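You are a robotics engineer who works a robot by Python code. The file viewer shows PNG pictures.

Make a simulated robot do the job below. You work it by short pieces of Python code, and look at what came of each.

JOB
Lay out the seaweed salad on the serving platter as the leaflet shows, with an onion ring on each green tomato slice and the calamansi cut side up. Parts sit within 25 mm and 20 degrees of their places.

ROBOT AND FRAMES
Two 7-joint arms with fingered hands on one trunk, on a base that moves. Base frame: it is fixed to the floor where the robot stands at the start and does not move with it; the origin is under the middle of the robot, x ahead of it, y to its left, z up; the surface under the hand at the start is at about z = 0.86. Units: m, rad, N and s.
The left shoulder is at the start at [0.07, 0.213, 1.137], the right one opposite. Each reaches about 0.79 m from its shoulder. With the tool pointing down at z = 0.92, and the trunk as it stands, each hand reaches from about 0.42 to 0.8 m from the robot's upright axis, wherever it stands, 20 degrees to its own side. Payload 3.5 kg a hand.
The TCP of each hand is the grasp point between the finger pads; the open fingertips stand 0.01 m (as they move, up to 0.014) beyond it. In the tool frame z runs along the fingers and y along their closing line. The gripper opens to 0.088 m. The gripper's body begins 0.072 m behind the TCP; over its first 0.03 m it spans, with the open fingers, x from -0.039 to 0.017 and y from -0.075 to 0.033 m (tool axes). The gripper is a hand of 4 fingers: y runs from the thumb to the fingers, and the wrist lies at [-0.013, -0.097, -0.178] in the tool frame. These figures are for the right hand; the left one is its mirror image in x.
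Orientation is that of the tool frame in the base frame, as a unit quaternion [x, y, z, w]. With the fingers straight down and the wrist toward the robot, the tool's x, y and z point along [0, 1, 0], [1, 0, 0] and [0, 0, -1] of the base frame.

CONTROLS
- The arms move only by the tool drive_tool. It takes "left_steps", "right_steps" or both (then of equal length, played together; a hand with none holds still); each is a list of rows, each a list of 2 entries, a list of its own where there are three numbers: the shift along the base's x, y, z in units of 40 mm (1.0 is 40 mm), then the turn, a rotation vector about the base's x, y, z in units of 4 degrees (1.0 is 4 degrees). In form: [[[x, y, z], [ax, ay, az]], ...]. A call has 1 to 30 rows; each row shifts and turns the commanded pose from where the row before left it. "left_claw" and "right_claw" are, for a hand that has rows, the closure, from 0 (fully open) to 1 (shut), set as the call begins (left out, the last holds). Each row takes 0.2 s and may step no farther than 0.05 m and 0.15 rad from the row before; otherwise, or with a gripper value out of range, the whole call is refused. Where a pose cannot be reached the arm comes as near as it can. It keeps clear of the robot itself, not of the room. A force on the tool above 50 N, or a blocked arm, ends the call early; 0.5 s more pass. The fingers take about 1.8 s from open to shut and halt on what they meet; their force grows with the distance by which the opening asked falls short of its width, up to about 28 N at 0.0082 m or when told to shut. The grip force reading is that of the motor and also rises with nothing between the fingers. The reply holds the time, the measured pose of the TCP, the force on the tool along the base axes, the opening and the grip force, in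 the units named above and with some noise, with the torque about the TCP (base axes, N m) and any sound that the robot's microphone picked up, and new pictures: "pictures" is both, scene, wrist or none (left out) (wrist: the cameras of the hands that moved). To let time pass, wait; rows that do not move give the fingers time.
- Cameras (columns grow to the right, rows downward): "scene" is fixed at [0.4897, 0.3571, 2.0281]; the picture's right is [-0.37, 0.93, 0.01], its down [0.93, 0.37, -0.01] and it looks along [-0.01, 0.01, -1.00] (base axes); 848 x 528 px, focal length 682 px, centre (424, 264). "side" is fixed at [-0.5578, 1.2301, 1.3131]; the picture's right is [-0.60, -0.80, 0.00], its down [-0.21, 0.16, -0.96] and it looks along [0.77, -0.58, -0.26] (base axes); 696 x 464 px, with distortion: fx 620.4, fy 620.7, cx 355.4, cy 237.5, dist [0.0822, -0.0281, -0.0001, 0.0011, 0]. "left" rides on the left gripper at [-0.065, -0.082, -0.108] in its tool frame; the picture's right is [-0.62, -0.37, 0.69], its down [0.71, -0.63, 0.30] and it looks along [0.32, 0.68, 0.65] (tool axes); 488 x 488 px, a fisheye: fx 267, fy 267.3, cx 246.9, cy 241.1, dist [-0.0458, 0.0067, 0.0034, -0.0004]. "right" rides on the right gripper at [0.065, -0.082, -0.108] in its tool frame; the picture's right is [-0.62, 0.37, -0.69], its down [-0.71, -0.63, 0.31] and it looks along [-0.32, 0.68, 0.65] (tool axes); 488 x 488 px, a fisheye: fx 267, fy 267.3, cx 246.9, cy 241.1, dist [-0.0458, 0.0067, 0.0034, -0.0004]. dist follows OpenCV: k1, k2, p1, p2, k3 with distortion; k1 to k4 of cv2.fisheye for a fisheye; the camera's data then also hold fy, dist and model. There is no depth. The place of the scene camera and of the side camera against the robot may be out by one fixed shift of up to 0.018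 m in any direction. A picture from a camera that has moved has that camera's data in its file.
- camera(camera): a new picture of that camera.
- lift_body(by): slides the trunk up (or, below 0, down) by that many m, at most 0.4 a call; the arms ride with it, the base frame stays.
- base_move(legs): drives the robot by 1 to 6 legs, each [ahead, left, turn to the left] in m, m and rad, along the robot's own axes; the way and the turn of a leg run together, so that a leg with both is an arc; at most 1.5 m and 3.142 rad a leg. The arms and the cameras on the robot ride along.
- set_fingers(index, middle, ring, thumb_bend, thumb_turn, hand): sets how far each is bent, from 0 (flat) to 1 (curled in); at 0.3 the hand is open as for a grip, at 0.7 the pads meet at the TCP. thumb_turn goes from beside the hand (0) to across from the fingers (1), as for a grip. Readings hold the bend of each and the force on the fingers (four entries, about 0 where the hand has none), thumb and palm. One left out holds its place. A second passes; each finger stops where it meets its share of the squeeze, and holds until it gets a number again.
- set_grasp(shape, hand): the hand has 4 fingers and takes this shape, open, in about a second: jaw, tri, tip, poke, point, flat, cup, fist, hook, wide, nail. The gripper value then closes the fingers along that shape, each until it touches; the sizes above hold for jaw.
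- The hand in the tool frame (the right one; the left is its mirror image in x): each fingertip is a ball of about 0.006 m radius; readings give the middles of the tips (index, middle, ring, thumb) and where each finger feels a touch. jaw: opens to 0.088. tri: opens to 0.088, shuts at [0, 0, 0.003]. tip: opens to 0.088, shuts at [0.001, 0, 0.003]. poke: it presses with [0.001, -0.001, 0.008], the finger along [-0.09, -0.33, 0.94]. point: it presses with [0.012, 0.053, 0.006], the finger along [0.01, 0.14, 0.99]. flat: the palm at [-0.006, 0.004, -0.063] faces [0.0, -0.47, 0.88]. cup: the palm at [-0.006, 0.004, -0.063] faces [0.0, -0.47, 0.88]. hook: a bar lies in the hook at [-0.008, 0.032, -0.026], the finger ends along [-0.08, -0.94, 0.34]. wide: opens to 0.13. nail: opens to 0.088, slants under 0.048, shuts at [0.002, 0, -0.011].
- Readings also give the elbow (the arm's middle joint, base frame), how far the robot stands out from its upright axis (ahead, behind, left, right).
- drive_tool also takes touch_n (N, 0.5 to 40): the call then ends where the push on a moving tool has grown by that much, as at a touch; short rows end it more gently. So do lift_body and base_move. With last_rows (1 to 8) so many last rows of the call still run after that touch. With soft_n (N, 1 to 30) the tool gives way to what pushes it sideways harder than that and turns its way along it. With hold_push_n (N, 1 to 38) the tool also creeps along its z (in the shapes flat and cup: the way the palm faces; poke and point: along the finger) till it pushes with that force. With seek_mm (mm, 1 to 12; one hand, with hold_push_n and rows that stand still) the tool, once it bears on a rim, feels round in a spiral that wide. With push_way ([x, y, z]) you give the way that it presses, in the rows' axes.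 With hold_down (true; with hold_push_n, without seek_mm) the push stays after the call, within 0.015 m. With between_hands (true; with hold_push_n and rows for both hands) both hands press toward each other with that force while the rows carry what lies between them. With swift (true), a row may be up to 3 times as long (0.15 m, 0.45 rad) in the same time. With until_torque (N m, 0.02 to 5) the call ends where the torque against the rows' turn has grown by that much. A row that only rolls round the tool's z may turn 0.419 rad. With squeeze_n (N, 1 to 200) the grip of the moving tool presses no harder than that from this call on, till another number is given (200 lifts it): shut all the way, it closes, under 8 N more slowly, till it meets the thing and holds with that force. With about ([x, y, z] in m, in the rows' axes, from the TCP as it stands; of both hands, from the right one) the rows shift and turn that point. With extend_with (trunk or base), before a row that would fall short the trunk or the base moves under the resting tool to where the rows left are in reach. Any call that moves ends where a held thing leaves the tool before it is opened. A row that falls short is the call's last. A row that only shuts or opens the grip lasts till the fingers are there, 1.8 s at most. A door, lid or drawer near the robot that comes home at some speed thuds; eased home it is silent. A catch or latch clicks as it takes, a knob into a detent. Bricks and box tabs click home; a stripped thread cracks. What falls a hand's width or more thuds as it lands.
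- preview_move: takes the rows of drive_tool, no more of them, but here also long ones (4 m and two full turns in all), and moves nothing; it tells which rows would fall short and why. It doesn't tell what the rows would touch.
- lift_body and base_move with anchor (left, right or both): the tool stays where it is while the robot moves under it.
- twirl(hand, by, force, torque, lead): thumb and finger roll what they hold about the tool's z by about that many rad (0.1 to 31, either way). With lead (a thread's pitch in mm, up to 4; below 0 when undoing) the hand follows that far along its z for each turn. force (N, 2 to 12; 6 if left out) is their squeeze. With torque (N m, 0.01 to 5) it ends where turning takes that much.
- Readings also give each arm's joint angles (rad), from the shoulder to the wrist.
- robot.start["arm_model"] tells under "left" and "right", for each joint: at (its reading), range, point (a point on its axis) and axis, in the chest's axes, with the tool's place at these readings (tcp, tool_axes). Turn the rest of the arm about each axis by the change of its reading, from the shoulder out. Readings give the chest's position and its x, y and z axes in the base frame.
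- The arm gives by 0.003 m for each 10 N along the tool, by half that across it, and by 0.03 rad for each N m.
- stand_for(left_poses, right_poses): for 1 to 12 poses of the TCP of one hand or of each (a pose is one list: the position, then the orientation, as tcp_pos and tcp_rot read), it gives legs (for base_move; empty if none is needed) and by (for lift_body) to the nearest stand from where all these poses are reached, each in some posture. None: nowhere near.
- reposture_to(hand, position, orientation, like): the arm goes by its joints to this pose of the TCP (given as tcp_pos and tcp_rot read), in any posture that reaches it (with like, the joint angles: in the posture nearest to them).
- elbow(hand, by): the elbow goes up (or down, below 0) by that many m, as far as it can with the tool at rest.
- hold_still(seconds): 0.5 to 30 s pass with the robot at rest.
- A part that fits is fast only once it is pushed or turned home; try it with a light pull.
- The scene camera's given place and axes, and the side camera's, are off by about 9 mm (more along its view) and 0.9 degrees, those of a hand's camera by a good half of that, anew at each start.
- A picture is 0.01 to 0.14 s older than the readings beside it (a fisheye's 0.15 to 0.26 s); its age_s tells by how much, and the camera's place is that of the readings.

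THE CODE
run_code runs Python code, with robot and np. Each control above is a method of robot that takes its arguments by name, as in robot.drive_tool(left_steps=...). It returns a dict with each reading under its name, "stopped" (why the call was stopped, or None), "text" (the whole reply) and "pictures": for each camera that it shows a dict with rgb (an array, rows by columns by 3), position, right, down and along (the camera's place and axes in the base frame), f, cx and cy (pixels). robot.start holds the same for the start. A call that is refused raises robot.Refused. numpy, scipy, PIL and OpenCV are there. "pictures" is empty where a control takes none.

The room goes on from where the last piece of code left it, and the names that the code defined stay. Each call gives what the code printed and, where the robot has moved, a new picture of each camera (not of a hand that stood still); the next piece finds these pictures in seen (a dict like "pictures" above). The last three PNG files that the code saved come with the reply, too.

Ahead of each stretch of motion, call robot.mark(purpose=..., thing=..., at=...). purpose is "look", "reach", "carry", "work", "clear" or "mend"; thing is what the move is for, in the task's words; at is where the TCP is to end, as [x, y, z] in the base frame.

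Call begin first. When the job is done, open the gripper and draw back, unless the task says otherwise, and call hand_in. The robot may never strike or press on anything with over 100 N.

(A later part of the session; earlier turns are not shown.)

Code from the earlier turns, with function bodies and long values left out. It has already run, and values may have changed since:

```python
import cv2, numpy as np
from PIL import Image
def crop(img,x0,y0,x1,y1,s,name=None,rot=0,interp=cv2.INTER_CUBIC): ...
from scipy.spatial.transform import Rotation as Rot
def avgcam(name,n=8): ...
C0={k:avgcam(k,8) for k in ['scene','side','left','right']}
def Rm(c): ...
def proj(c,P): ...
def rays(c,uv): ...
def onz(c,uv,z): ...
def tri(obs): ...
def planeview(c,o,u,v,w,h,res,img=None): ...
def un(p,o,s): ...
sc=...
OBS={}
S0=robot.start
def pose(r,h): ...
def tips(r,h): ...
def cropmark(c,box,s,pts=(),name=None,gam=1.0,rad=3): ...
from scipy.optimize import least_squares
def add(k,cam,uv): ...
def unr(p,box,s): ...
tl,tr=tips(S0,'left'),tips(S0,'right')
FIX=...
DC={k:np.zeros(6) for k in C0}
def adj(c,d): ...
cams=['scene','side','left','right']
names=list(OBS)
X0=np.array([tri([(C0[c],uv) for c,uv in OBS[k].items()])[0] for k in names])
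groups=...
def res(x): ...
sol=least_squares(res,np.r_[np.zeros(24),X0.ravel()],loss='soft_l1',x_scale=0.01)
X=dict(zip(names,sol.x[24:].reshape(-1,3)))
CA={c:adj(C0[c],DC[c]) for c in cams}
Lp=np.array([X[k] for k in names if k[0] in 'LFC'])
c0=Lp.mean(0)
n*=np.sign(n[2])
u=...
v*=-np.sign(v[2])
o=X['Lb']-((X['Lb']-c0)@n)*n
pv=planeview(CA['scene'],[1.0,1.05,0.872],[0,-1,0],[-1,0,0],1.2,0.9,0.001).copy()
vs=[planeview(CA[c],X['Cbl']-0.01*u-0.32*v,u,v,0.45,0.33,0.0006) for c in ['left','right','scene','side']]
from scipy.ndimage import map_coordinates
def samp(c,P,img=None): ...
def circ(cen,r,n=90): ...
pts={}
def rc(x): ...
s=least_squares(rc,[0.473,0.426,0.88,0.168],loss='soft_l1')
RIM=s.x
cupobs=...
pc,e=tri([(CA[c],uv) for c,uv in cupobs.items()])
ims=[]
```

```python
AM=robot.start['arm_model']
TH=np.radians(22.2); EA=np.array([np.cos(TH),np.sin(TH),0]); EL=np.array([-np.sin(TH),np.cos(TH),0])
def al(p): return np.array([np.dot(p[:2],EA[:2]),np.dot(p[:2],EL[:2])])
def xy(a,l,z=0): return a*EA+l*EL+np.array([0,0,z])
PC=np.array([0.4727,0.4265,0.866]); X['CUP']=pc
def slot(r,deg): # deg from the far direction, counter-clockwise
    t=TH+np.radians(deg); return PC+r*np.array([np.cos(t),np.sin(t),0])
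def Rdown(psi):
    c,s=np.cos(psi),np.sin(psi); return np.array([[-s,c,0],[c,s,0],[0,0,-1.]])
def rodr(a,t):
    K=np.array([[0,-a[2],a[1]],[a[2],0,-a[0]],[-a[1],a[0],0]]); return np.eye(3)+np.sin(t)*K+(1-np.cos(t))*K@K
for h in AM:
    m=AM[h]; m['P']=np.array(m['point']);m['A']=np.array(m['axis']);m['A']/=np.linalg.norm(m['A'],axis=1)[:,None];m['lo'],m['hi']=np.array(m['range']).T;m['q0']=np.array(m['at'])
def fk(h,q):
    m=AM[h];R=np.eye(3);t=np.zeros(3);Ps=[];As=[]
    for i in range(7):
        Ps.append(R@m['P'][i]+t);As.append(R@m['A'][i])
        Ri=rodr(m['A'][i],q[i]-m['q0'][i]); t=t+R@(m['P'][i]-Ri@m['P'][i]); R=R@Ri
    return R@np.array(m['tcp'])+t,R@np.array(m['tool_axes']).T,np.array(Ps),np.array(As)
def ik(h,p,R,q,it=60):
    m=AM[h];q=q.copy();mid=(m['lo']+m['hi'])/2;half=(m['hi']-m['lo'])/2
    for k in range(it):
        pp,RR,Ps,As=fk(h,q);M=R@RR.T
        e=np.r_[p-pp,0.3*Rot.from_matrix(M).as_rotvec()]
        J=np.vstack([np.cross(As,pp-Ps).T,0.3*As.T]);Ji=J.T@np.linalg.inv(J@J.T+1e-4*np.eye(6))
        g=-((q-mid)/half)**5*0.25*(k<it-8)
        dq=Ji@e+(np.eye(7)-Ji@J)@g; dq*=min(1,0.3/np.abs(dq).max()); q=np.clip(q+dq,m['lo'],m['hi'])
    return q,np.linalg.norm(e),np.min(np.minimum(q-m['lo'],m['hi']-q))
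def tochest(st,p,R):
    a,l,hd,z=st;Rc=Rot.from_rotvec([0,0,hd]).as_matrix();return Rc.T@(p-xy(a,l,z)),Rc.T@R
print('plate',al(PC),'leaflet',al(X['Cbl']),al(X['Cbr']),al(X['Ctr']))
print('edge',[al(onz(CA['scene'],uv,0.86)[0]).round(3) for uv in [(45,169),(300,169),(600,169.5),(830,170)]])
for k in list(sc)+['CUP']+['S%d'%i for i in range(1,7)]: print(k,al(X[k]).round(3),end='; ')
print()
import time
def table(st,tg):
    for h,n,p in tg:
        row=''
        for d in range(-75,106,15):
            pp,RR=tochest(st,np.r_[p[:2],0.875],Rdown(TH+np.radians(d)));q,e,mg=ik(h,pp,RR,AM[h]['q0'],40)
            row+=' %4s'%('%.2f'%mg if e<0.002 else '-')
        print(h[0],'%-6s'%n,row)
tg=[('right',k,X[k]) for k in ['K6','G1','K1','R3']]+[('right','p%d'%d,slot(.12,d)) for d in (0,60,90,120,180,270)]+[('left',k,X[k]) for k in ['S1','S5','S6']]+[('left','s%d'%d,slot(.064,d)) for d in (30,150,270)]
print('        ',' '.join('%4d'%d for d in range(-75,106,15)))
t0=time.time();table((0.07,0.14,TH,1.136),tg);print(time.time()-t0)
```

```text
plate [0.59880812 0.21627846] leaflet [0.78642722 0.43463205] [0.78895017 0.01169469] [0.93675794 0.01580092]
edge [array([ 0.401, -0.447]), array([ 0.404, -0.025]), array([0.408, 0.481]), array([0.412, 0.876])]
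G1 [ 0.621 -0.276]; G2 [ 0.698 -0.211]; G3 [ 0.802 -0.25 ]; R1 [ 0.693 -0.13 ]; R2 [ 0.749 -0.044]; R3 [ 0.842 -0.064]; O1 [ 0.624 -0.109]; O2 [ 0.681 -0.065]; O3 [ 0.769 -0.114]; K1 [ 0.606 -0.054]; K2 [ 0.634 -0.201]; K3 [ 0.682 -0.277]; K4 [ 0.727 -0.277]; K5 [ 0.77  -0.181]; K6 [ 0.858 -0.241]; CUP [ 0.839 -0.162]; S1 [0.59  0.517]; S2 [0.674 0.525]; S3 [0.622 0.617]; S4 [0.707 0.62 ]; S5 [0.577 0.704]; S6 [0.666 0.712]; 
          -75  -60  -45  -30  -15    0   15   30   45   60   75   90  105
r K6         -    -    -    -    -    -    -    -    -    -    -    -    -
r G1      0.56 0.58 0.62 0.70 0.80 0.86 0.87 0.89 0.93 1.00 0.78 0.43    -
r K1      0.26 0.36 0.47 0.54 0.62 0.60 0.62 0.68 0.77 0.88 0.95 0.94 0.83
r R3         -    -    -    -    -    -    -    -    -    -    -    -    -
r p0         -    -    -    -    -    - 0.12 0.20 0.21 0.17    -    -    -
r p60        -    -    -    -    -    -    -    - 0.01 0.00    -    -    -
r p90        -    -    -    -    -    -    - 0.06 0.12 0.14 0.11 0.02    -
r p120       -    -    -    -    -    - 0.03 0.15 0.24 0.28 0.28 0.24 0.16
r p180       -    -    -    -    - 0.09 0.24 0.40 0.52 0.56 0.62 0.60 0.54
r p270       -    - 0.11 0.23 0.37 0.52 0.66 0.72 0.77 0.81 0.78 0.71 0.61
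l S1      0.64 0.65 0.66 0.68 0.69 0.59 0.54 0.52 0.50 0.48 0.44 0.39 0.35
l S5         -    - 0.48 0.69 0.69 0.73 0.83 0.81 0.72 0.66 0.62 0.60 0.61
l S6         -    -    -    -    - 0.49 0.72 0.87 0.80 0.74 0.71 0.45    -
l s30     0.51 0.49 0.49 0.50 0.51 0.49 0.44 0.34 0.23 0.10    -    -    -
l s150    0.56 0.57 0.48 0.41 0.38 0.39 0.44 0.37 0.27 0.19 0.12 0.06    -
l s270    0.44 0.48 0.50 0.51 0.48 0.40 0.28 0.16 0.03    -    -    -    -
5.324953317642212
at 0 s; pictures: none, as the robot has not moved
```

```python
SK=['S%d'%i for i in range(1,7)]
ims=[];TM={}
for k in SK:
    p=X[k].copy();p[2]=0.872
    for it in range(2):
        im=planeview(CA['scene'],p+0.04*EA+0.04*EL,-EL,-EA,.08,.08,0.00025)
        m=(im[...,2].astype(int)<0.72*im[...,1])&(im[...,0]<im[...,1]+3)
        cs,_=cv2.findContours(m.astype(np.uint8),cv2.RETR_EXTERNAL,cv2.CHAIN_APPROX_NONE);cn=max(cs,key=cv2.contourArea)
        (cx,cy),r=cv2.minEnclosingCircle(cn); p=p+(160-cy)*0.00025*EA+(160-cx)*0.00025*EL
    print(k,p.round(4),'r',round(r*0.00025,4),(p-X[k]).round(4)); ims.append(im);TM[k]=m.astype(np.float32);X[k+'c']=p
Image.fromarray(np.vstack([np.hstack(ims[:3]),np.hstack(ims[3:])])).save('a.png')
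for k in SK:
    sc_=[]
    for d in range(0,360,3):
        M=cv2.getRotationMatrix2D((160,160),d,1);w=cv2.warpAffine(TM['S2'],M,(320,320))
        sc_.append(cv2.matchTemplate(TM[k],w[16:-16,16:-16],cv2.TM_CCOEFF_NORMED).max())
    sc_=np.array(sc_);i=[j for j in np.argsort(-sc_) if sc_[j]>=sc_[j-1] and sc_[j]>=sc_[(j+1)%120]][:3];print(k,[(int(j*3),round(float(sc_[j]),2)) for j in i])
o=X['Fb']-((X['Fb']-c0)@n)*n
Image.fromarray(planeview(CA['scene'],o-0.06*u-0.045*v,u,v,0.12,0.09,0.00012)).save('b.png')
# shelf front edge: seen in scene (bottom) and side
for uvs in [(100,521),(420,519),(800,516)]: 
    d=rays(CA['scene'],uvs)[0];print([ (z,al(CA['scene']['position']+d*(z-CA['scene']['position'][2])/d[2]).round(3)) for z in (1.3,1.4,1.5)])
d=rays(CA['side'],(420,17))[0]
for t in (1.5,1.7,1.9,2.1): P=CA['side']['position']+d*t;print(al(P).round(3),P[2].round(3))
```

```text
S1 [0.3509 0.7005 0.872 ] r 0.0274 [ 0.0003 -0.001   0.0002]
S2 [0.4259 0.7402 0.872 ] r 0.027 [-0.0002 -0.0007 -0.0001]
S3 [0.343  0.8051 0.872 ] r 0.0265 [ 0.0003 -0.0011  0.0001]
S4 [0.4193 0.8417 0.872 ] r 0.0263 [-0.0011  0.0006 -0.0001]
S5 [0.2688 0.8696 0.872 ] r 0.0281 [ 0.0008 -0.0003 -0.0001]
S6 [0.3496 0.9105 0.872 ] r 0.0284 [ 0.0018 -0.0002  0.    ]
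S1 [(15, 0.79), (87, 0.71), (303, 0.69)]
S2 [(0, 1.0), (72, 0.67), (288, 0.67)]
S3 [(30, 0.79), (318, 0.68), (210, 0.65)]
S4 [(3, 0.78), (75, 0.73), (87, 0.66)]
S5 [(54, 0.77), (345, 0.67), (276, 0.64)]
S6 [(357, 0.74), (69, 0.69), (183, 0.61)]
[(1.3, array([ 0.829, -0.162])), (1.4, array([ 0.793, -0.117])), (1.5, array([ 0.758, -0.072]))]
[(1.3, array([0.833, 0.164])), (1.4, array([0.797, 0.163])), (1.5, array([0.761, 0.162]))]
[(1.3, array([0.837, 0.56 ])), (1.4, array([0.801, 0.503])), (1.5, array([0.764, 0.445]))]
[ 0.575 -0.   ] 1.397
[ 0.659 -0.181] 1.41
[ 0.743 -0.362] 1.422
[ 0.827 -0.543] 1.434
at 0 s; pictures: a.png, b.png
```

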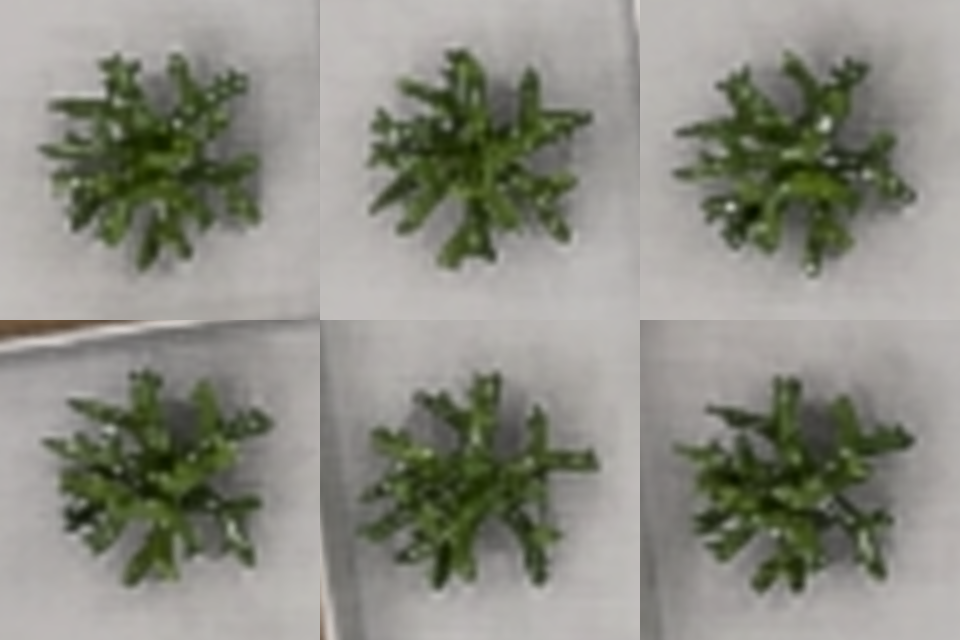

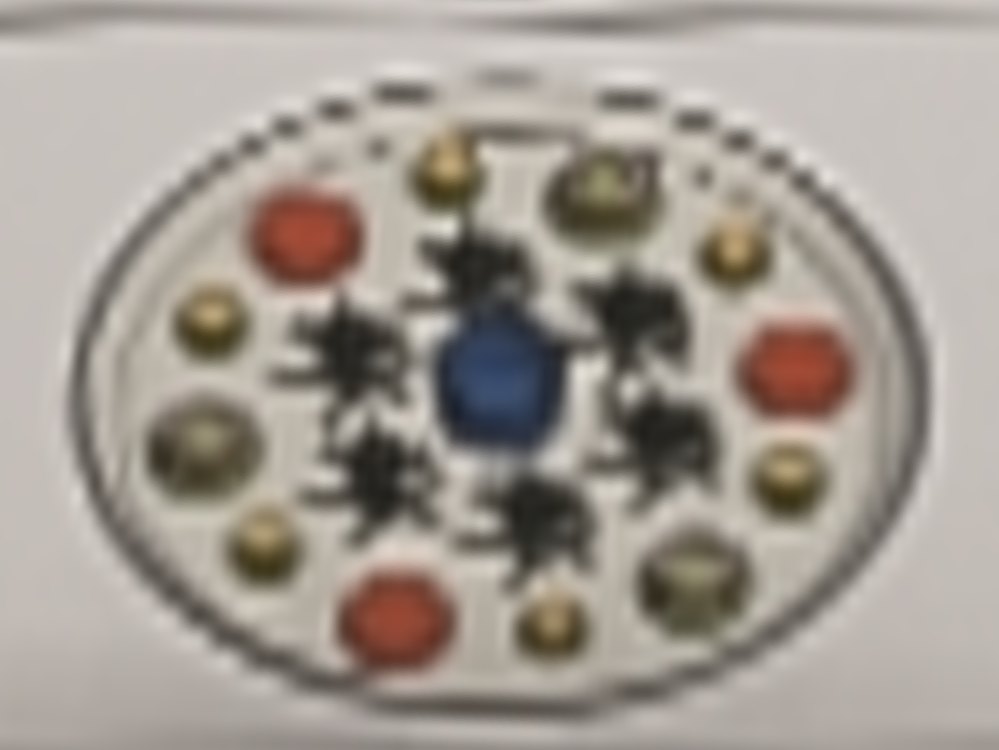

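```python
def rel(d): return TH+np.radians(d)
def evalst(st,tg,it=30):
    out=[]
    for h,nm,p,d in tg:
        pp,RR=tochest(st,np.r_[p[:2],0.877],Rdown(rel(d)));q,e,mg=ik(h,pp,RR,QS[h],it)
        out.append(mg if e<0.002 else -e*10)
    return np.array(out)
QS={'left':np.array([2.3,0.2,-1.0,1.2,-0.8,-0.3,0.0]),'right':np.array([2.3,0.2,1.0,1.2,0.8,-0.3,0.0])}
tgA=[('right','cup',X['CUP'],-5),('right','c0',PC,30),('left','S6',X['S6'],25),('left','S4',X['S4'],15),('left','S5',X['S5'],25),('left','s150',slot(.066,150),20),('left','s210',slot(.066,210),-50),('left','s270',slot(.066,270),0),('left','s330',slot(.066,330),0)]
t0=time.time();R_=[]
for l in (0.10,0.14,0.18):
  for hd in (5,12,19):
    for z in (1.136,1.08):
        st=(0.115,l,rel(hd),z);o=evalst(st,tgA);R_.append((o.min(),l,hd,z,o.round(2)))
for r in sorted(R_,key=lambda r:-r[0])[:8]: print(r)
print(time.time()-t0)
tgB=[('right','K6',X['K6'],-50),('right','R3',X['R3'],50),('right','G3',X['G3'],10),('right','G1',X['G1'],30),('right','K1',X['K1'],55),('right','p60',slot(.119,60),18),('right','p0',slot(.119,0),45),('right','p180',slot(.119,180),55),('right','p240',slot(.119,240),20),('right','p30',slot(.12,30),60),('right','p90',slot(.12,90),45)]
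R_=[]
for l in (0.02,0.07,0.12):
  for hd in (20,30,40):
    for z in (1.136,1.08):
        st=(0.115,l,rel(hd),z);o=evalst(st,tgB);R_.append((o.min(),l,hd,z,o.round(2)))
for r in sorted(R_,key=lambda r:-r[0])[:8]: print(r)
```

```text
(np.float64(0.2955921233108907), 0.14, 5, 1.08, array([0.84, 0.54, 0.73, 0.57, 0.65, 0.31, 0.4 , 0.3 , 0.32]))
(np.float64(0.2947887819888281), 0.1, 12, 1.08, array([0.85, 0.54, 0.61, 0.61, 0.67, 0.36, 0.45, 0.29, 0.3 ]))
(np.float64(0.2903424234411549), 0.1, 5, 1.136, array([0.81, 0.4 , 0.77, 0.71, 0.77, 0.29, 0.4 , 0.36, 0.37]))
(np.float64(0.28225887721315523), 0.1, 12, 1.136, array([0.94, 0.52, 0.55, 0.62, 0.71, 0.36, 0.44, 0.28, 0.3 ]))
(np.float64(0.27955218256262926), 0.14, 5, 1.136, array([0.8 , 0.51, 0.75, 0.59, 0.7 , 0.33, 0.43, 0.28, 0.32]))
(np.float64(0.24635202381929133), 0.1, 5, 1.08, array([0.81, 0.42, 0.81, 0.69, 0.72, 0.25, 0.36, 0.37, 0.38]))
(np.float64(0.20640798554818213), 0.14, 12, 1.08, array([0.87, 0.54, 0.64, 0.49, 0.56, 0.31, 0.43, 0.21, 0.23]))
(np.float64(0.2041884939792275), 0.18, 5, 1.08, array([0.76, 0.56, 0.6 , 0.47, 0.54, 0.29, 0.45, 0.2 , 0.25]))
2.9142916202545166
(np.float64(0.1762617505338251), 0.07, 20, 1.136, array([0.57, 0.95, 0.8 , 0.45, 0.34, 0.22, 0.65, 0.3 , 0.18, 0.52, 0.35]))
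(np.float64(0.16296768667275918), 0.02, 30, 1.136, array([0.51, 0.94, 0.64, 0.41, 0.22, 0.28, 0.76, 0.32, 0.16, 0.63, 0.41]))
(np.float64(0.13185494984068846), 0.07, 20, 1.08, array([0.52, 0.95, 0.66, 0.29, 0.31, 0.22, 0.67, 0.26, 0.13, 0.54, 0.36]))
(np.float64(0.11756872819277087), 0.02, 30, 1.08, array([0.47, 0.79, 0.42, 0.37, 0.19, 0.27, 0.78, 0.28, 0.12, 0.65, 0.42]))
(np.float64(0.05699271659208405), 0.12, 20, 1.136, array([0.62, 0.9 , 0.81, 0.44, 0.39, 0.37, 0.8 , 0.15, 0.06, 0.67, 0.49]))
(np.float64(0.02200449782411118), 0.07, 30, 1.136, array([0.53, 0.91, 0.61, 0.38, 0.25, 0.42, 0.9 , 0.15, 0.02, 0.78, 0.54]))
(np.float64(0.008463718747879767), 0.02, 40, 1.136, array([0.43, 0.73, 0.47, 0.13, 0.14, 0.48, 0.85, 0.16, 0.01, 0.9 , 0.61]))
(np.float64(0.007751542535868516), 0.12, 20, 1.08, array([0.56, 0.94, 0.66, 0.28, 0.36, 0.37, 0.82, 0.11, 0.01, 0.69, 0.51]))
at 0 s; pictures: none, as the robot has not moved
```

```python
R_=[]
for l in (0.06,0.08,0.10):
  for hd in (11,14,17):
        st=(0.118,l,rel(hd),1.136);o=evalst(st,tgA+tgB);R_.append((round(o.min(),2),l,hd,o.round(2).tolist()))
print([t[1] for t in tgA+tgB])
for r in sorted(R_,key=lambda r:-r[0]): print(r)
st=(0.118,0.08,rel(14),1.136)
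for h,nm,p,d in tgA+tgB:
    pp,RR=tochest(st,np.r_[p[:2],0.877],Rdown(rel(d)));q,e,mg=ik(h,pp,RR,QS[h],50);print(nm,q.round(2),round(e,4),'elbow',fk(h,q)[2][3].round(2))
pts_=np.vstack([circ([0,0,z],0.265,60) for z in (0.05,0.25)])
cropmark(CA['scene'],np.array([220,0,480,190]),4,pts_,'a.png',rad=2,gam=.7)
cropmark(CA['side'],np.array([280,200,696,464]),3,np.array([xy(0.405,l,z) for l in np.arange(-.45,.9,.05) for z in (0.86,.7,.5,.3,.1)]),'b.png',rad=2,gam=.7)
```

```text
['cup', 'c0', 'S6', 'S4', 'S5', 's150', 's210', 's270', 's330', 'K6', 'R3', 'G3', 'G1', 'K1', 'p60', 'p0', 'p180', 'p240', 'p30', 'p90']
(np.float64(0.18), 0.1, 14, [0.93, 0.55, 0.5, 0.59, 0.68, 0.34, 0.43, 0.26, 0.28, 0.52, 0.79, 0.92, 0.48, 0.41, 0.19, 0.59, 0.29, 0.18, 0.46, 0.32])
(np.float64(0.14), 0.1, 17, [0.91, 0.59, 0.4, 0.55, 0.63, 0.31, 0.41, 0.22, 0.24, 0.61, 0.88, 0.86, 0.45, 0.38, 0.25, 0.67, 0.24, 0.14, 0.54, 0.38])
(np.float64(0.12), 0.08, 14, [0.91, 0.49, 0.35, 0.52, 0.74, 0.38, 0.44, 0.3, 0.31, 0.55, 0.8, 0.91, 0.49, 0.4, 0.12, 0.54, 0.35, 0.24, 0.4, 0.26])
(np.float64(0.12), 0.1, 11, [0.94, 0.5, 0.62, 0.63, 0.72, 0.37, 0.45, 0.29, 0.31, 0.46, 0.67, 0.97, 0.53, 0.44, 0.12, 0.52, 0.33, 0.23, 0.39, 0.26])
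(np.float64(0.04), 0.08, 11, [0.92, 0.45, 0.44, 0.65, 0.78, 0.35, 0.45, 0.33, 0.34, 0.48, 0.69, 0.96, 0.55, 0.43, 0.04, 0.47, 0.4, 0.28, 0.32, 0.2])
(np.float64(-0.05), 0.08, 17, [0.89, 0.54, -0.05, 0.41, 0.69, 0.36, 0.42, 0.27, 0.27, 0.59, 0.9, 0.86, 0.46, 0.36, 0.19, 0.61, 0.31, 0.19, 0.48, 0.32])
(np.float64(-0.13), 0.06, 14, [0.9, 0.44, -0.13, 0.4, 0.8, 0.38, 0.44, 0.34, 0.33, 0.56, 0.81, 0.91, 0.51, 0.39, 0.03, 0.48, 0.42, 0.29, 0.34, 0.2])
(np.float64(-0.2), 0.06, 17, [0.88, 0.49, -0.2, 0.16, 0.76, 0.4, 0.43, 0.3, 0.3, 0.57, 0.91, 0.86, 0.47, 0.36, 0.11, 0.56, 0.37, 0.24, 0.42, 0.26])
(np.float64(-0.37), 0.06, 11, [0.91, 0.39, 0.16, 0.48, 0.79, 0.33, 0.46, 0.37, 0.36, 0.48, 0.7, 0.96, 0.58, 0.43, -0.37, 0.41, 0.46, 0.34, 0.25, 0.13])
cup [ 1.95  0.67  0.58  1.17  0.56 -0.03 -0.6 ] 0.0 elbow [ 0.3  -0.39  0.07]
c0 [ 1.96  0.11  1.01  1.8   0.86  0.37 -0.2 ] 0.0 elbow [ 0.35 -0.22  0.1 ]
S6 [ 1.64  0.5   0.08  0.4  -0.11 -0.61 -0.25] 0.0 elbow [ 0.33  0.35 -0.01]
S4 [ 1.72  0.28 -0.38  0.58 -0.5  -0.4   0.17] 0.0 elbow [0.35 0.3  0.02]
S5 [ 1.95  0.34 -0.68  1.13 -0.63 -0.08  0.09] 0.0 elbow [0.33 0.33 0.08]
s150 [2.15 0.06 0.83 2.1  0.99 0.39 0.47] 0.0 elbow [0.33 0.21 0.15]
s210 [ 2.18  0.21  0.58  2.    0.04  0.07 -1.03] 0.0 elbow [0.32 0.26 0.15]
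s270 [ 1.98 -0.01  1.02  1.78  0.92  0.35 -0.05] 0.0 elbow [0.34 0.18 0.1 ]
s330 [ 1.95  0.02  0.93  1.56  0.77  0.24 -0.26] 0.0 elbow [0.35 0.19 0.09]
K6 [ 1.75  0.35  0.23  0.63  0.78 -0.41  0.16] 0.0 elbow [ 0.35 -0.31  0.02]
R3 [ 1.8   0.54  0.55  0.84  0.1  -0.66 -1.21] 0.0 elbow [ 0.33 -0.35  0.03]
G3 [ 2.04  0.99  0.56  1.24  0.45 -0.17 -1.08] 0.0 elbow [ 0.23 -0.45  0.06]
G1 [ 1.91  1.75  1.21  1.84  0.92 -0.05 -1.75] 0.0 elbow [ 0.05 -0.51 -0.02]
K1 [ 2.1   1.23  0.82  2.11  0.63  0.05 -1.48] 0.0 elbow [ 0.18 -0.49  0.04]
p60 [ 1.73 -0.26  1.16  0.97  1.05  0.23 -0.36] 0.0 elbow [ 0.34 -0.11  0.03]
p0 [ 1.86  0.16  0.9   1.29  0.52 -0.02 -0.84] 0.0 elbow [ 0.36 -0.24  0.07]
p180 [ 1.95  0.18  1.1   2.16  0.79  0.5  -0.42] 0.0 elbow [ 0.35 -0.24  0.1 ]
p240 [2.14 0.17 0.86 2.28 0.95 0.52 0.3 ] 0.0 elbow [ 0.32 -0.24  0.14]
p30 [ 1.79  0.02  0.93  1.08  0.47 -0.21 -1.05] 0.0 elbow [ 0.36 -0.2   0.05]
p90 [ 1.76 -0.11  1.2   1.31  0.84  0.23 -0.67] 0.0 elbow [ 0.35 -0.15  0.04]
at 0 s; pictures: a.png, b.png
```

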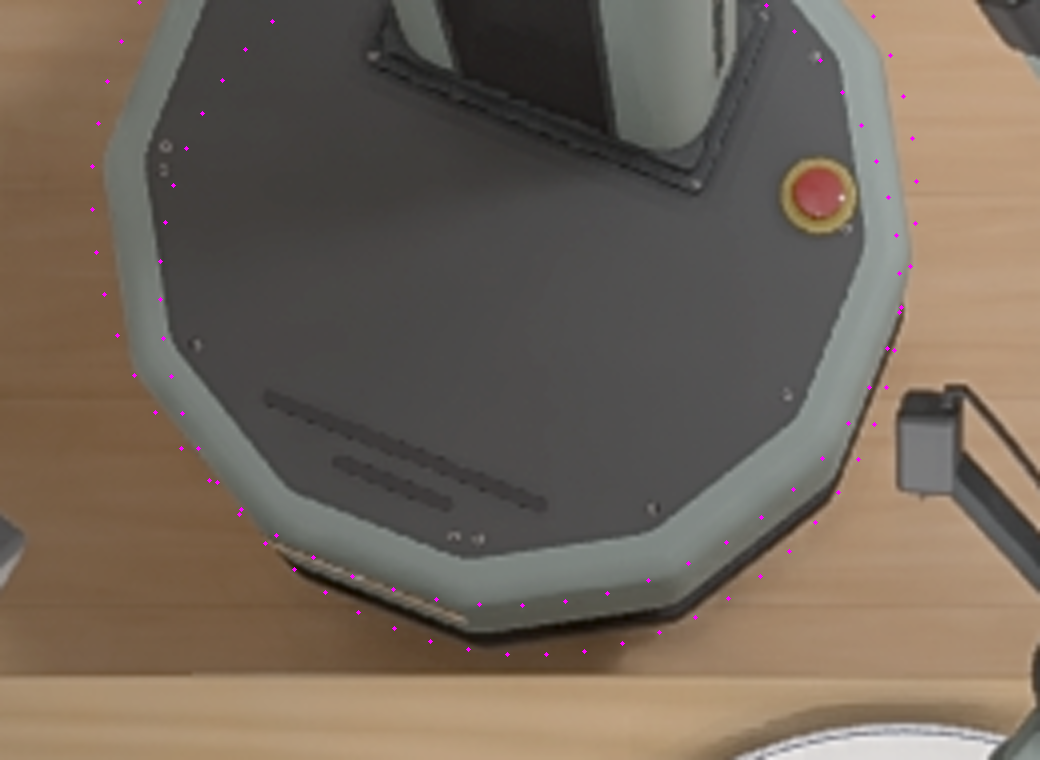

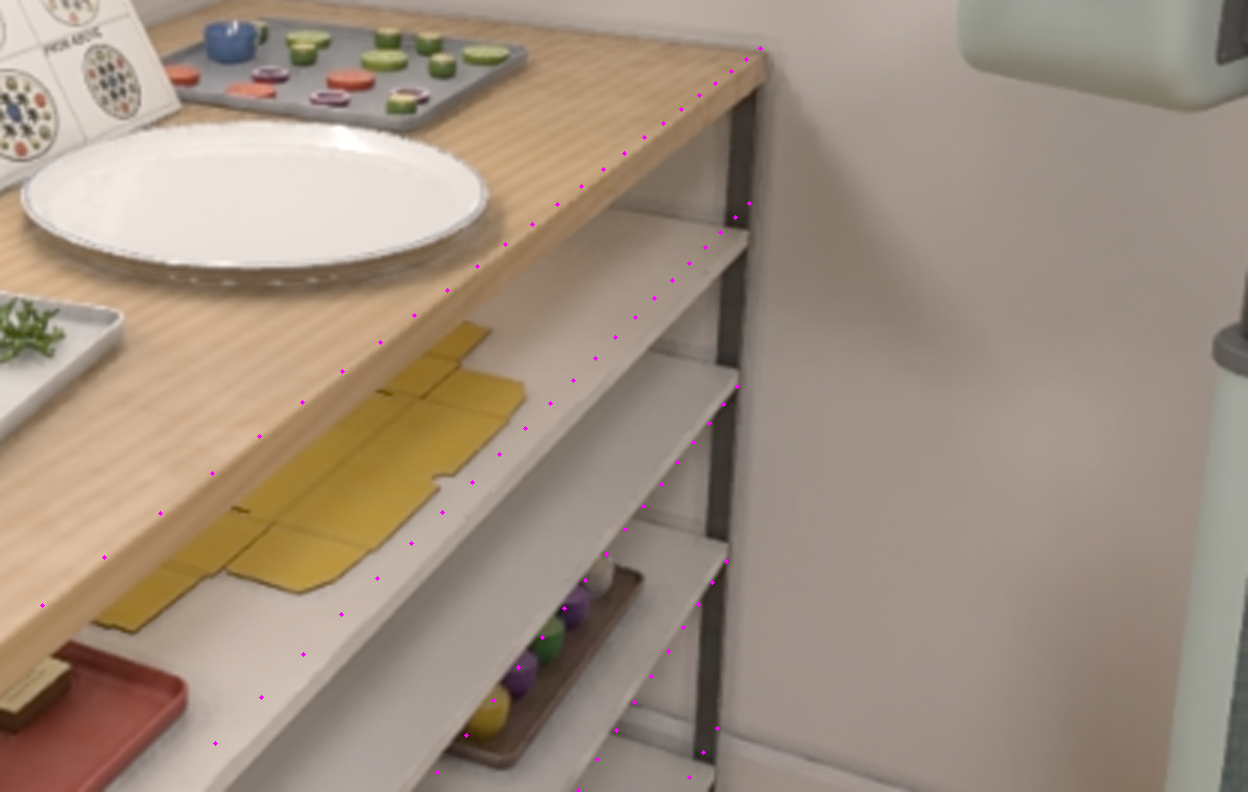

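```python
def quat(psi): return Rot.from_matrix(Rdown(psi)).as_quat().tolist()
tgt=xy(0.112,0.10)[:2]; hd=rel(14)
x0,y0,h0=S0['robot x, y, heading']; dth=hd-h0
d=np.array([[np.cos(h0),np.sin(h0)],[-np.sin(h0),np.cos(h0)]])@(tgt-[x0,y0])
V=np.array([[np.sin(dth),-(1-np.cos(dth))],[1-np.cos(dth),np.sin(dth)]])/dth
leg=np.linalg.solve(V,d); print(tgt,leg,dth)
robot.mark(purpose='reach',thing='blue sauce cup',at=[0.838,0.167,0.882])
r=robot.base_move(legs=[[float(leg[0]),float(leg[1]),float(dth)]]); LAST=r
print(r['text']); print(al(np.array(r['robot x, y, heading'])),np.degrees(r['robot x, y, heading'][2]-TH))
```

```text
[0.06591343 0.13490523] [0.10505636 0.10908107] 0.6308091892219473
t: 2.6
left_tcp_pos: [0.1338, 0.6947, 1.1169]
left_tcp_rot: [0.453, 0.891, -0.002, 0.0]
left_contact_force: [0.3, -1.1, -0.3]
left_wrist_torque: [0.0, 0.01, 0.0]
left_grip_width: 0.088
left_grasp_force: 0.2
left_shape: jaw
left_bend: [0.3, 0.3, 0.3, 0.3, 0.97]
left_finger forces: [0.1, 0.0, 0.0, 0.0, 0.0, 0.0]
left_fingertips: [[-0.0051, 0.0496, 0.0019], [0.0091, 0.0493, 0.0028], [0.0232, 0.0493, 0.0], [-0.0001, -0.0493, 0.0013]]
left_joint angles: [2.964, -0.045, -1.054, 2.086, -0.808, -0.44, -0.443]
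left_elbow: [0.0438, 0.3972, 1.4248]
right_tcp_pos: [0.4511, 0.49, 1.1884]
right_tcp_rot: [0.454, 0.891, -0.003, 0.0]
right_contact_force: [0.4, -0.7, 0.9]
right_wrist_torque: [-0.02, 0.03, 0.01]
right_grip_width: 0.0875
right_grasp_force: 0.2
right_shape: jaw
right_bend: [0.3, 0.3, 0.3, 0.3, 0.97]
right_finger forces: [0.0, 0.0, 0.0, 0.0, 0.0, 0.0]
right_fingertips: [[0.0049, 0.0493, 0.002], [-0.0084, 0.0504, 0.0033], [-0.0227, 0.0503, -0.0003], [-0.0002, -0.0504, 0.0018]]
right_joint angles: [2.625, -0.204, 1.002, 1.175, 1.103, -0.614, -0.162]
right_elbow: [0.3227, 0.1638, 1.3758]
trunk travel left (down, up): [-0.7, 0.14]
robot x, y, heading: [0.0671, 0.1358, 0.63]
stands out: [0.585, 0.265, 0.472, 0.273]
chest position: [0.0666, 0.138, 1.1369]
chest axes: [[0.8079, 0.5893, -0.0027], [-0.5893, 0.8079, -0.0022], [0.0009, 0.0033, 1.0]]
[0.1134367  0.10038011] 13.896341093241864
at 3 s; pictures: scene, right, left, side
```

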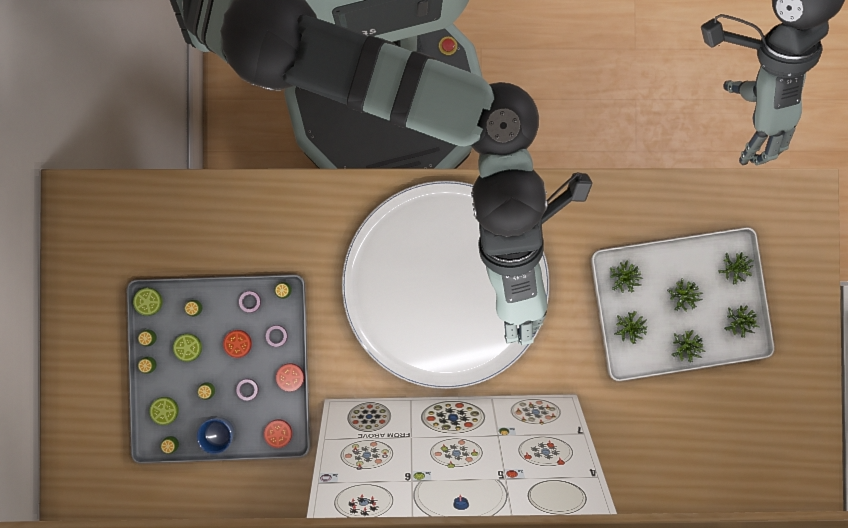

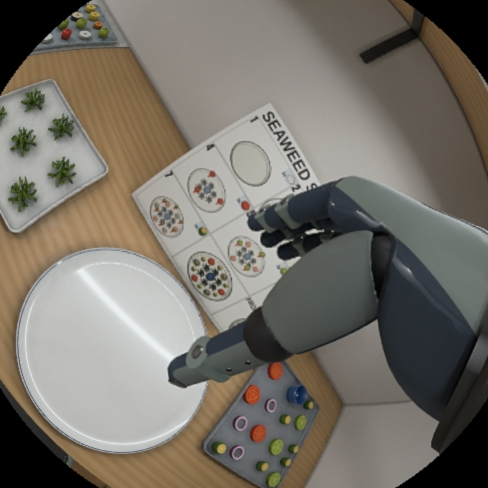

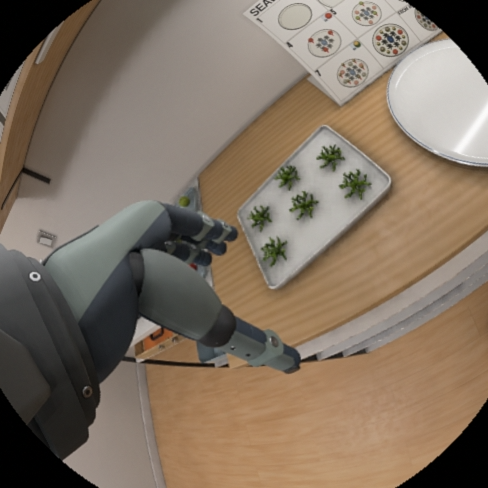

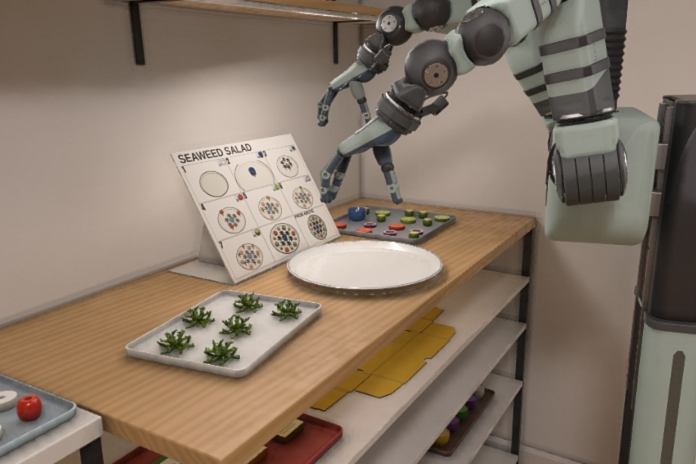

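```python
def cam(name,n=4):
    c=avgcam(name,n); c['raw']={k:c[k] for k in ('position','right','down','along')}; c2=adj(c,DC[name]); c2['name']=name; return c2
def rawof(c): d=dict(c); d.update(c['raw']); return d
C1={k:cam(k,6) for k in cams}
allp=np.array([X[k] for k in names if k[0]!='S']+[X[k+'c'] for k in SK]+list(circ(RIM[:3],RIM[3],36)))
a=cropmark(C1['right'],np.array([0,60,340,488]),3,allp,'a.png',rad=2)
b=cropmark(C1['left'],np.array([220,0,488,300]),4,allp,'b.png',rad=2)
T=np.vstack([tips(LAST,'left'),tips(LAST,'right')])
a=cropmark(C1['side'],np.array([300,80,420,220]),5,T,gam=.7,rad=2);b=cropmark(C1['scene'],np.array([710,50,830,190]),5,T,gam=.7,rad=2)
Image.fromarray(np.hstack([a,b])).save('c.png')
# path helpers
CMD={}
for h in ('left','right'):
    p,R=pose(LAST,h); CMD[h]=[p,R]
def yawof(R): return np.arctan2(R[1,1],R[0,1])
def torows(p0,R0,path):
    rows=[]
    for p,R in path:
        rows.append([((p-p0)/0.04).tolist(),(np.degrees(Rot.from_matrix(R@R0.T).as_rotvec())/4).tolist()]); p0,R0=p,R
    return rows
def bez(ctrl,n=400):
    ctrl=np.array(ctrl,float);t=np.linspace(0,1,n)[:,None];from math import comb
    k=len(ctrl)-1;return sum(comb(k,i)*t**i*(1-t)**(k-i)*ctrl[i] for i in range(k+1))
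def timed(curve,R0,R1,vmax=0.042,wmax=0.125,v0=0.012,v1=0.008,acc=0.012,rs=(0.05,0.9),nmin=0):
    s=np.r_[0,np.cumsum(np.linalg.norm(np.diff(curve,axis=0),axis=1))];L=s[-1]
    rv=Rot.from_matrix(R1@R0.T).as_rotvec();ang=np.linalg.norm(rv)
    for n in range(max(1,nmin),60):
        i=np.arange(n);st=np.minimum(np.minimum(v0+acc*i,v1+acc*i[::-1]),vmax)
        if st.sum()<L: continue
        si=np.cumsum(st)*L/st.sum()
        f=np.clip((si/L-rs[0])/(rs[1]-rs[0]),0,1); f=0.5*f+0.5*(f*f*(3-2*f))
        if np.diff(np.r_[0,f]).max()*ang<=wmax: break
    return [(np.array([np.interp(x,s,curve[:,k]) for k in range(3)]),Rot.from_rotvec(rv*ff).as_matrix()@R0) for x,ff in zip(si,f)]
p0,R0=CMD['right']; PSI_CUP=rel(5); hov=np.array([0.836,0.166,0.935])
path=timed(bez([p0,xy(0.66,0.02,1.16),hov+[-.01,0,0.13],hov]),R0,Rdown(PSI_CUP))
pv=robot.preview_move(right_steps=torows(p0,R0,path));print(len(path),pv)
```

```text
18 {'stopped': None, 'text': 'every row is in reach\nright fingertips at the last pose, as now bent (base frame): [[0.876, 0.191, 0.935], [0.883, 0.179, 0.934], [0.89, 0.166, 0.937], [0.79, 0.141, 0.936]]', 'every row is in reach': '', 'right fingertips at the last pose, as now bent (base frame)': [[0.876, 0.191, 0.935], [0.883, 0.179, 0.934], [0.89, 0.166, 0.937], [0.79, 0.141, 0.936]], 'pictures': {}}
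at 3 s; pictures: scene, side, a.png, b.png, c.png
```

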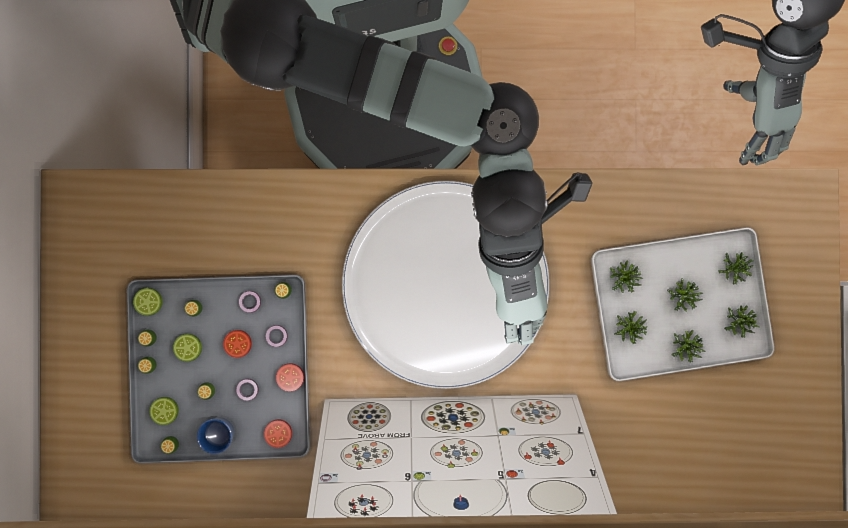

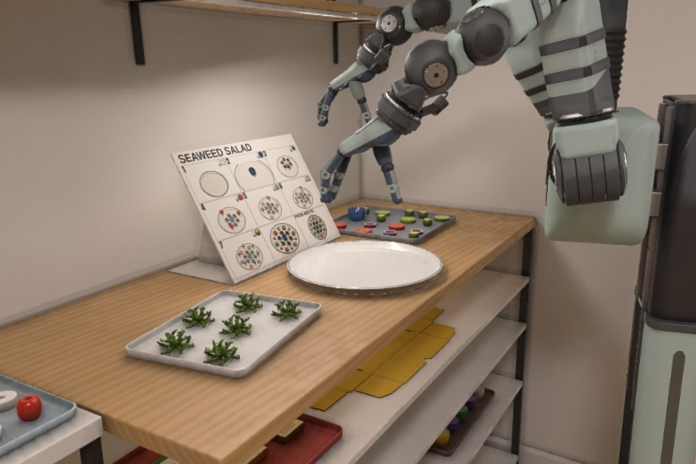

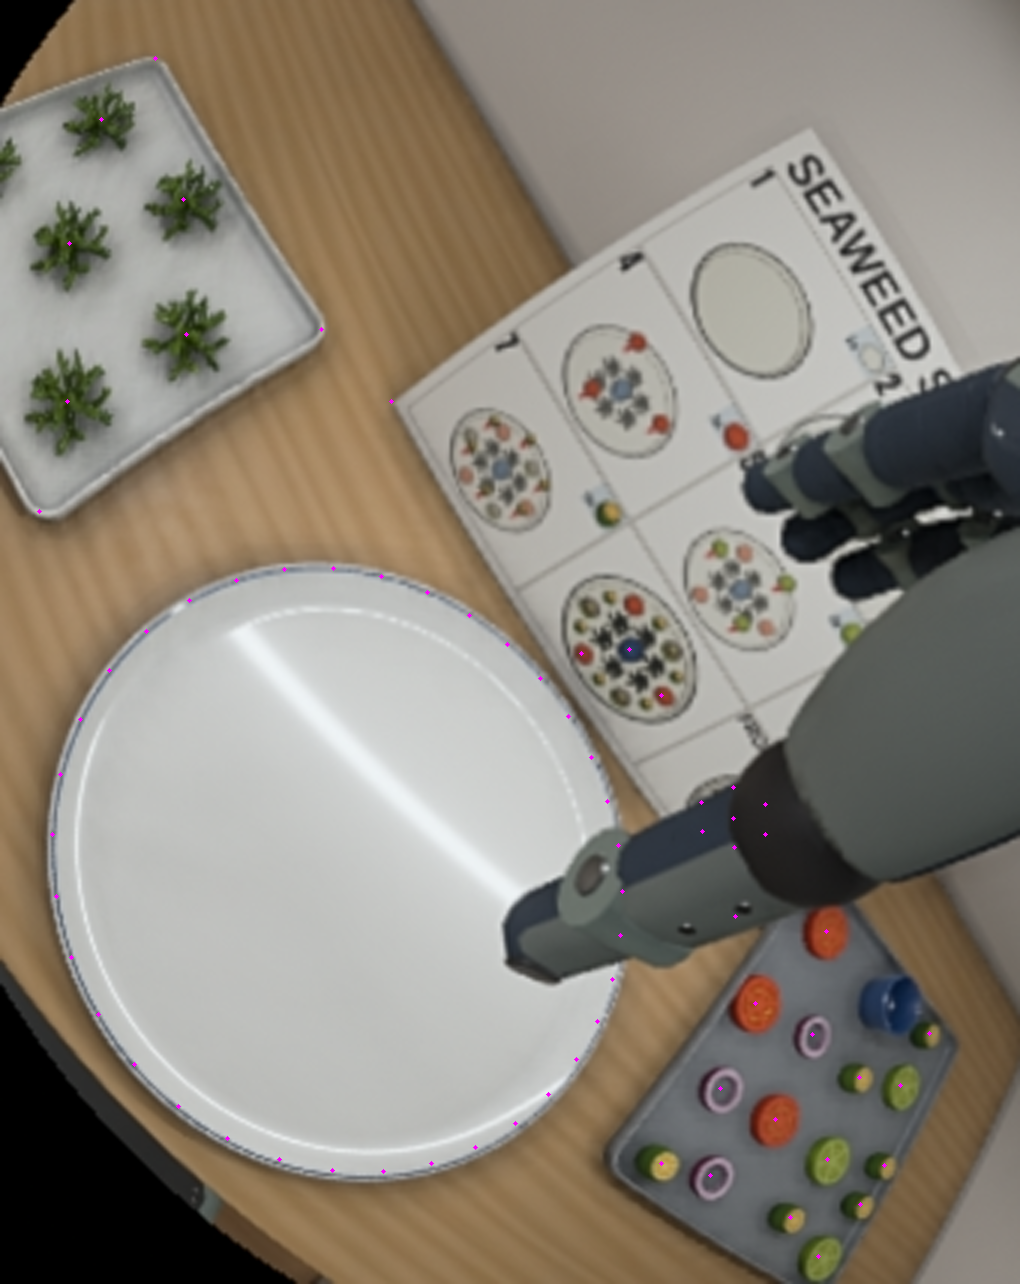

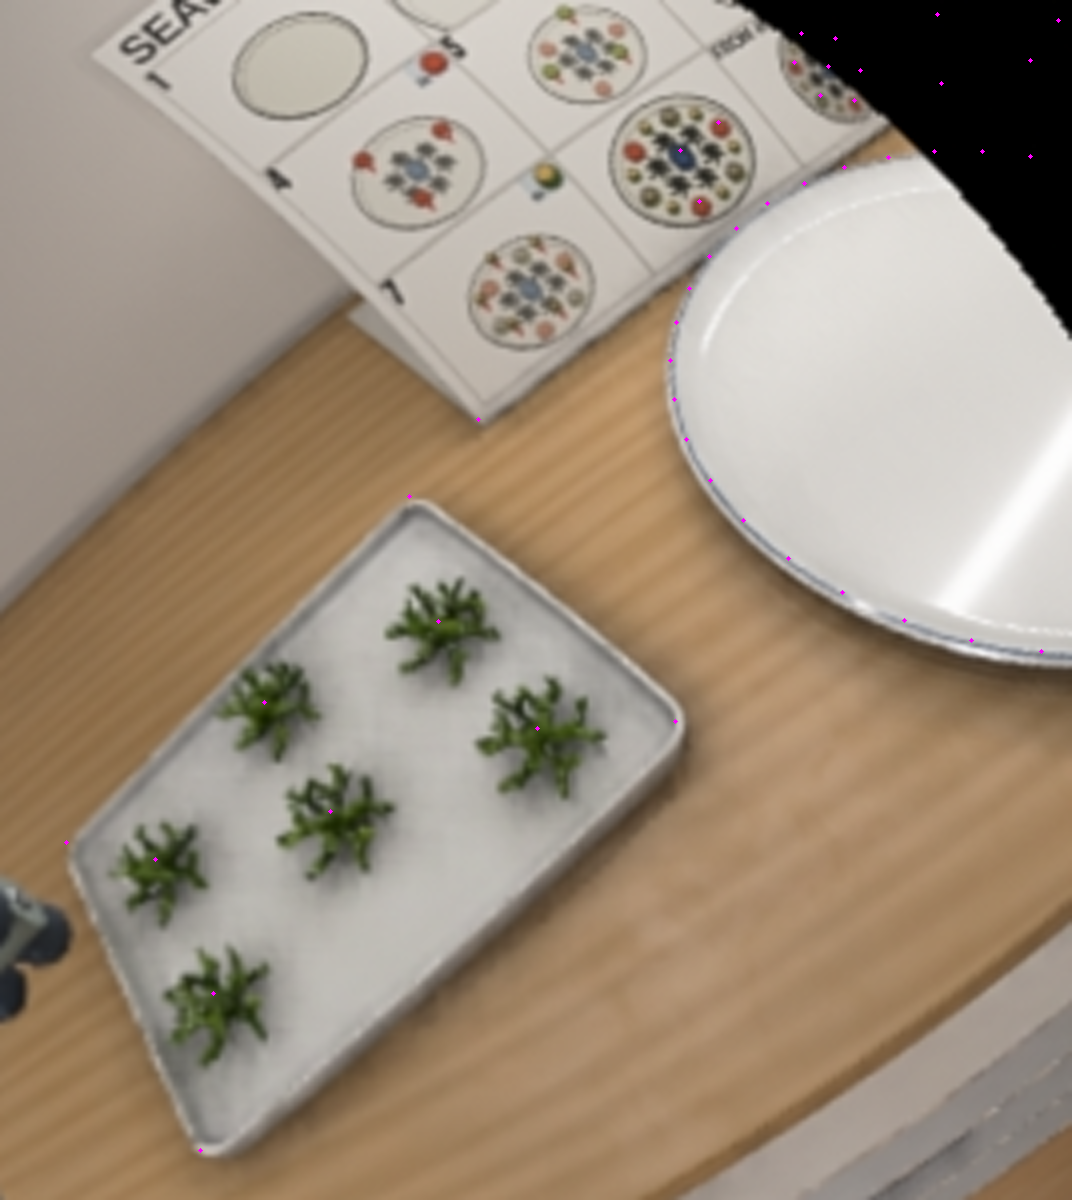

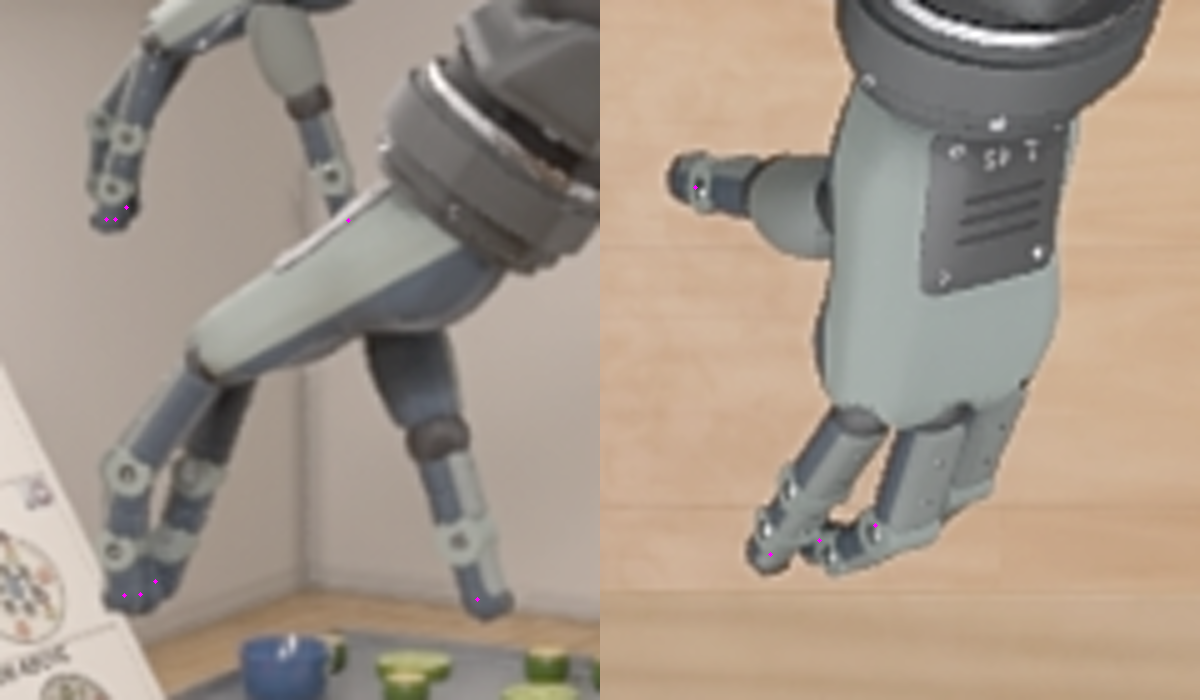

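```python
LOG=[]
def show(r,hs=('right',)):
    for h in hs:
        p,R=pose(r,h); tilt=np.degrees(np.arccos(min(1,-R[2,2])))
        print(h[0].upper(),'t',r['t'],'p',p.round(4),'al',al(p).round(3),'yaw %.1f tilt %.1f'%(np.degrees(yawof(R)-TH),tilt),'F',r[h+'_contact_force'],'w',r[h+'_grip_width'],'gf',r[h+'_grasp_force'],'ff',r[h+'_finger forces'],'stop',r['stopped'])
        print('   tips',r[h+'_fingertips'],'elbow',al(np.array(r[h+'_elbow'])).round(2),r[h+'_elbow'][2],'q',r[h+'_joint angles'])
def go(right=None,left=None,quiet=False,**kw):
    global LAST
    args={};n=max(len(right or []),len(left or []))
    for h,path in (('right',right),('left',left)):
        if path:
            path=list(path)+[path[-1]]*(n-len(path)); args[h+'_steps']=torows(*CMD[h],path)
    r=robot.drive_tool(**args,**kw);LAST=r;LOG.append(r)
    for h,path in (('right',right),('left',left)):
        if path:
            p,R=pose(r,h)
            if r['stopped'] or kw.get('hold_push_n'): CMD[h]=[p,R]
            else:
                CMD[h]=[path[-1][0].copy(),path[-1][1].copy()]
                if not quiet: print('  err mm',((p-CMD[h][0])*1000).round(1),'deg',np.degrees(Rot.from_matrix(R@CMD[h][1].T).as_rotvec()).round(2))
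    if not quiet: show(r,[h for h,path in (('right',right),('left',left)) if path])
    return r
robot.mark(purpose='reach',thing='blue sauce cup',at=[0.838,0.167,0.884])
r=go(right=path,right_claw=0.16)
print(r['text'])
c=cam('right'); VIEWS=[c]
cropmark(c,np.array([0,100,400,488]),3,np.vstack([allp,circ(pc,.027,20)]),'a.png',rad=2)
```

```text
err mm [ 1.3 -1.6  0.4] deg [ 0.2  -0.12  0.03]
R t 6.6 p [0.8373 0.1644 0.9354] al [ 0.837 -0.164] yaw 5.0 tilt 0.2 F [0.3, -0.4, -0.6] w 0.0731 gf 0.0 ff [0.0, 0.0, 0.0, 0.0, 0.1, 0.0] stop None
   tips [[0.005, 0.0434, 0.0035], [-0.009, 0.043, 0.0033], [-0.0227, 0.0443, 0.0001], [-0.0001, -0.0431, 0.0021]] elbow [ 0.48 -0.22] 1.233 q [2.114, 0.745, 0.518, 1.171, 0.524, -0.209, -0.813]
t: 6.6
left_tcp_pos: [0.1349, 0.6906, 1.1187]
left_tcp_rot: [0.453, 0.891, 0.0, 0.0]
left_contact_force: [0.0, 0.0, 0.6]
left_wrist_torque: [0.01, -0.01, -0.02]
left_grip_width: 0.088
left_grasp_force: 0.0
left_shape: jaw
left_bend: [0.3, 0.3, 0.3, 0.3, 0.97]
left_finger forces: [0.0, 0.0, 0.0, 0.0, 0.1, 0.0]
left_fingertips: [[-0.0051, 0.0496, 0.0019], [0.0091, 0.0493, 0.0028], [0.0232, 0.0493, 0.0], [-0.0001, -0.0493, 0.0013]]
left_joint angles: [2.967, -0.045, -1.058, 2.086, -0.808, -0.443, -0.443]
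left_elbow: [0.0425, 0.3995, 1.424]
right_tcp_pos: [0.8373, 0.1644, 0.9354]
right_tcp_rot: [0.521, 0.854, 0.002, 0.0]
right_contact_force: [0.3, -0.4, -0.6]
right_wrist_torque: [-0.03, -0.03, 0.02]
right_grip_width: 0.0731
right_grasp_force: 0.0
right_shape: jaw
right_bend: [0.36, 0.36, 0.36, 0.38, 0.98]
right_finger forces: [0.0, 0.0, 0.0, 0.0, 0.1, 0.0]
right_fingertips: [[0.005, 0.0434, 0.0035], [-0.009, 0.043, 0.0033], [-0.0227, 0.0443, 0.0001], [-0.0001, -0.0431, 0.0021]]
right_joint angles: [2.114, 0.745, 0.518, 1.171, 0.524, -0.209, -0.813]
right_elbow: [0.5279, -0.0264, 1.233]
right joints allow a turn about the tool's z of: [1.047, -0.873]
trunk travel left (down, up): [-0.7, 0.14]
robot x, y, heading: [0.0671, 0.1359, 0.63]
stands out: [0.702, 0.265, 0.469, 0.484]
chest position: [0.0688, 0.1357, 1.1371]
chest axes: [[0.808, 0.5892, -0.0028], [-0.5892, 0.808, 0.0005], [0.0025, 0.0013, 1.0]]
at 7 s; pictures: scene, right, side, a.png
```

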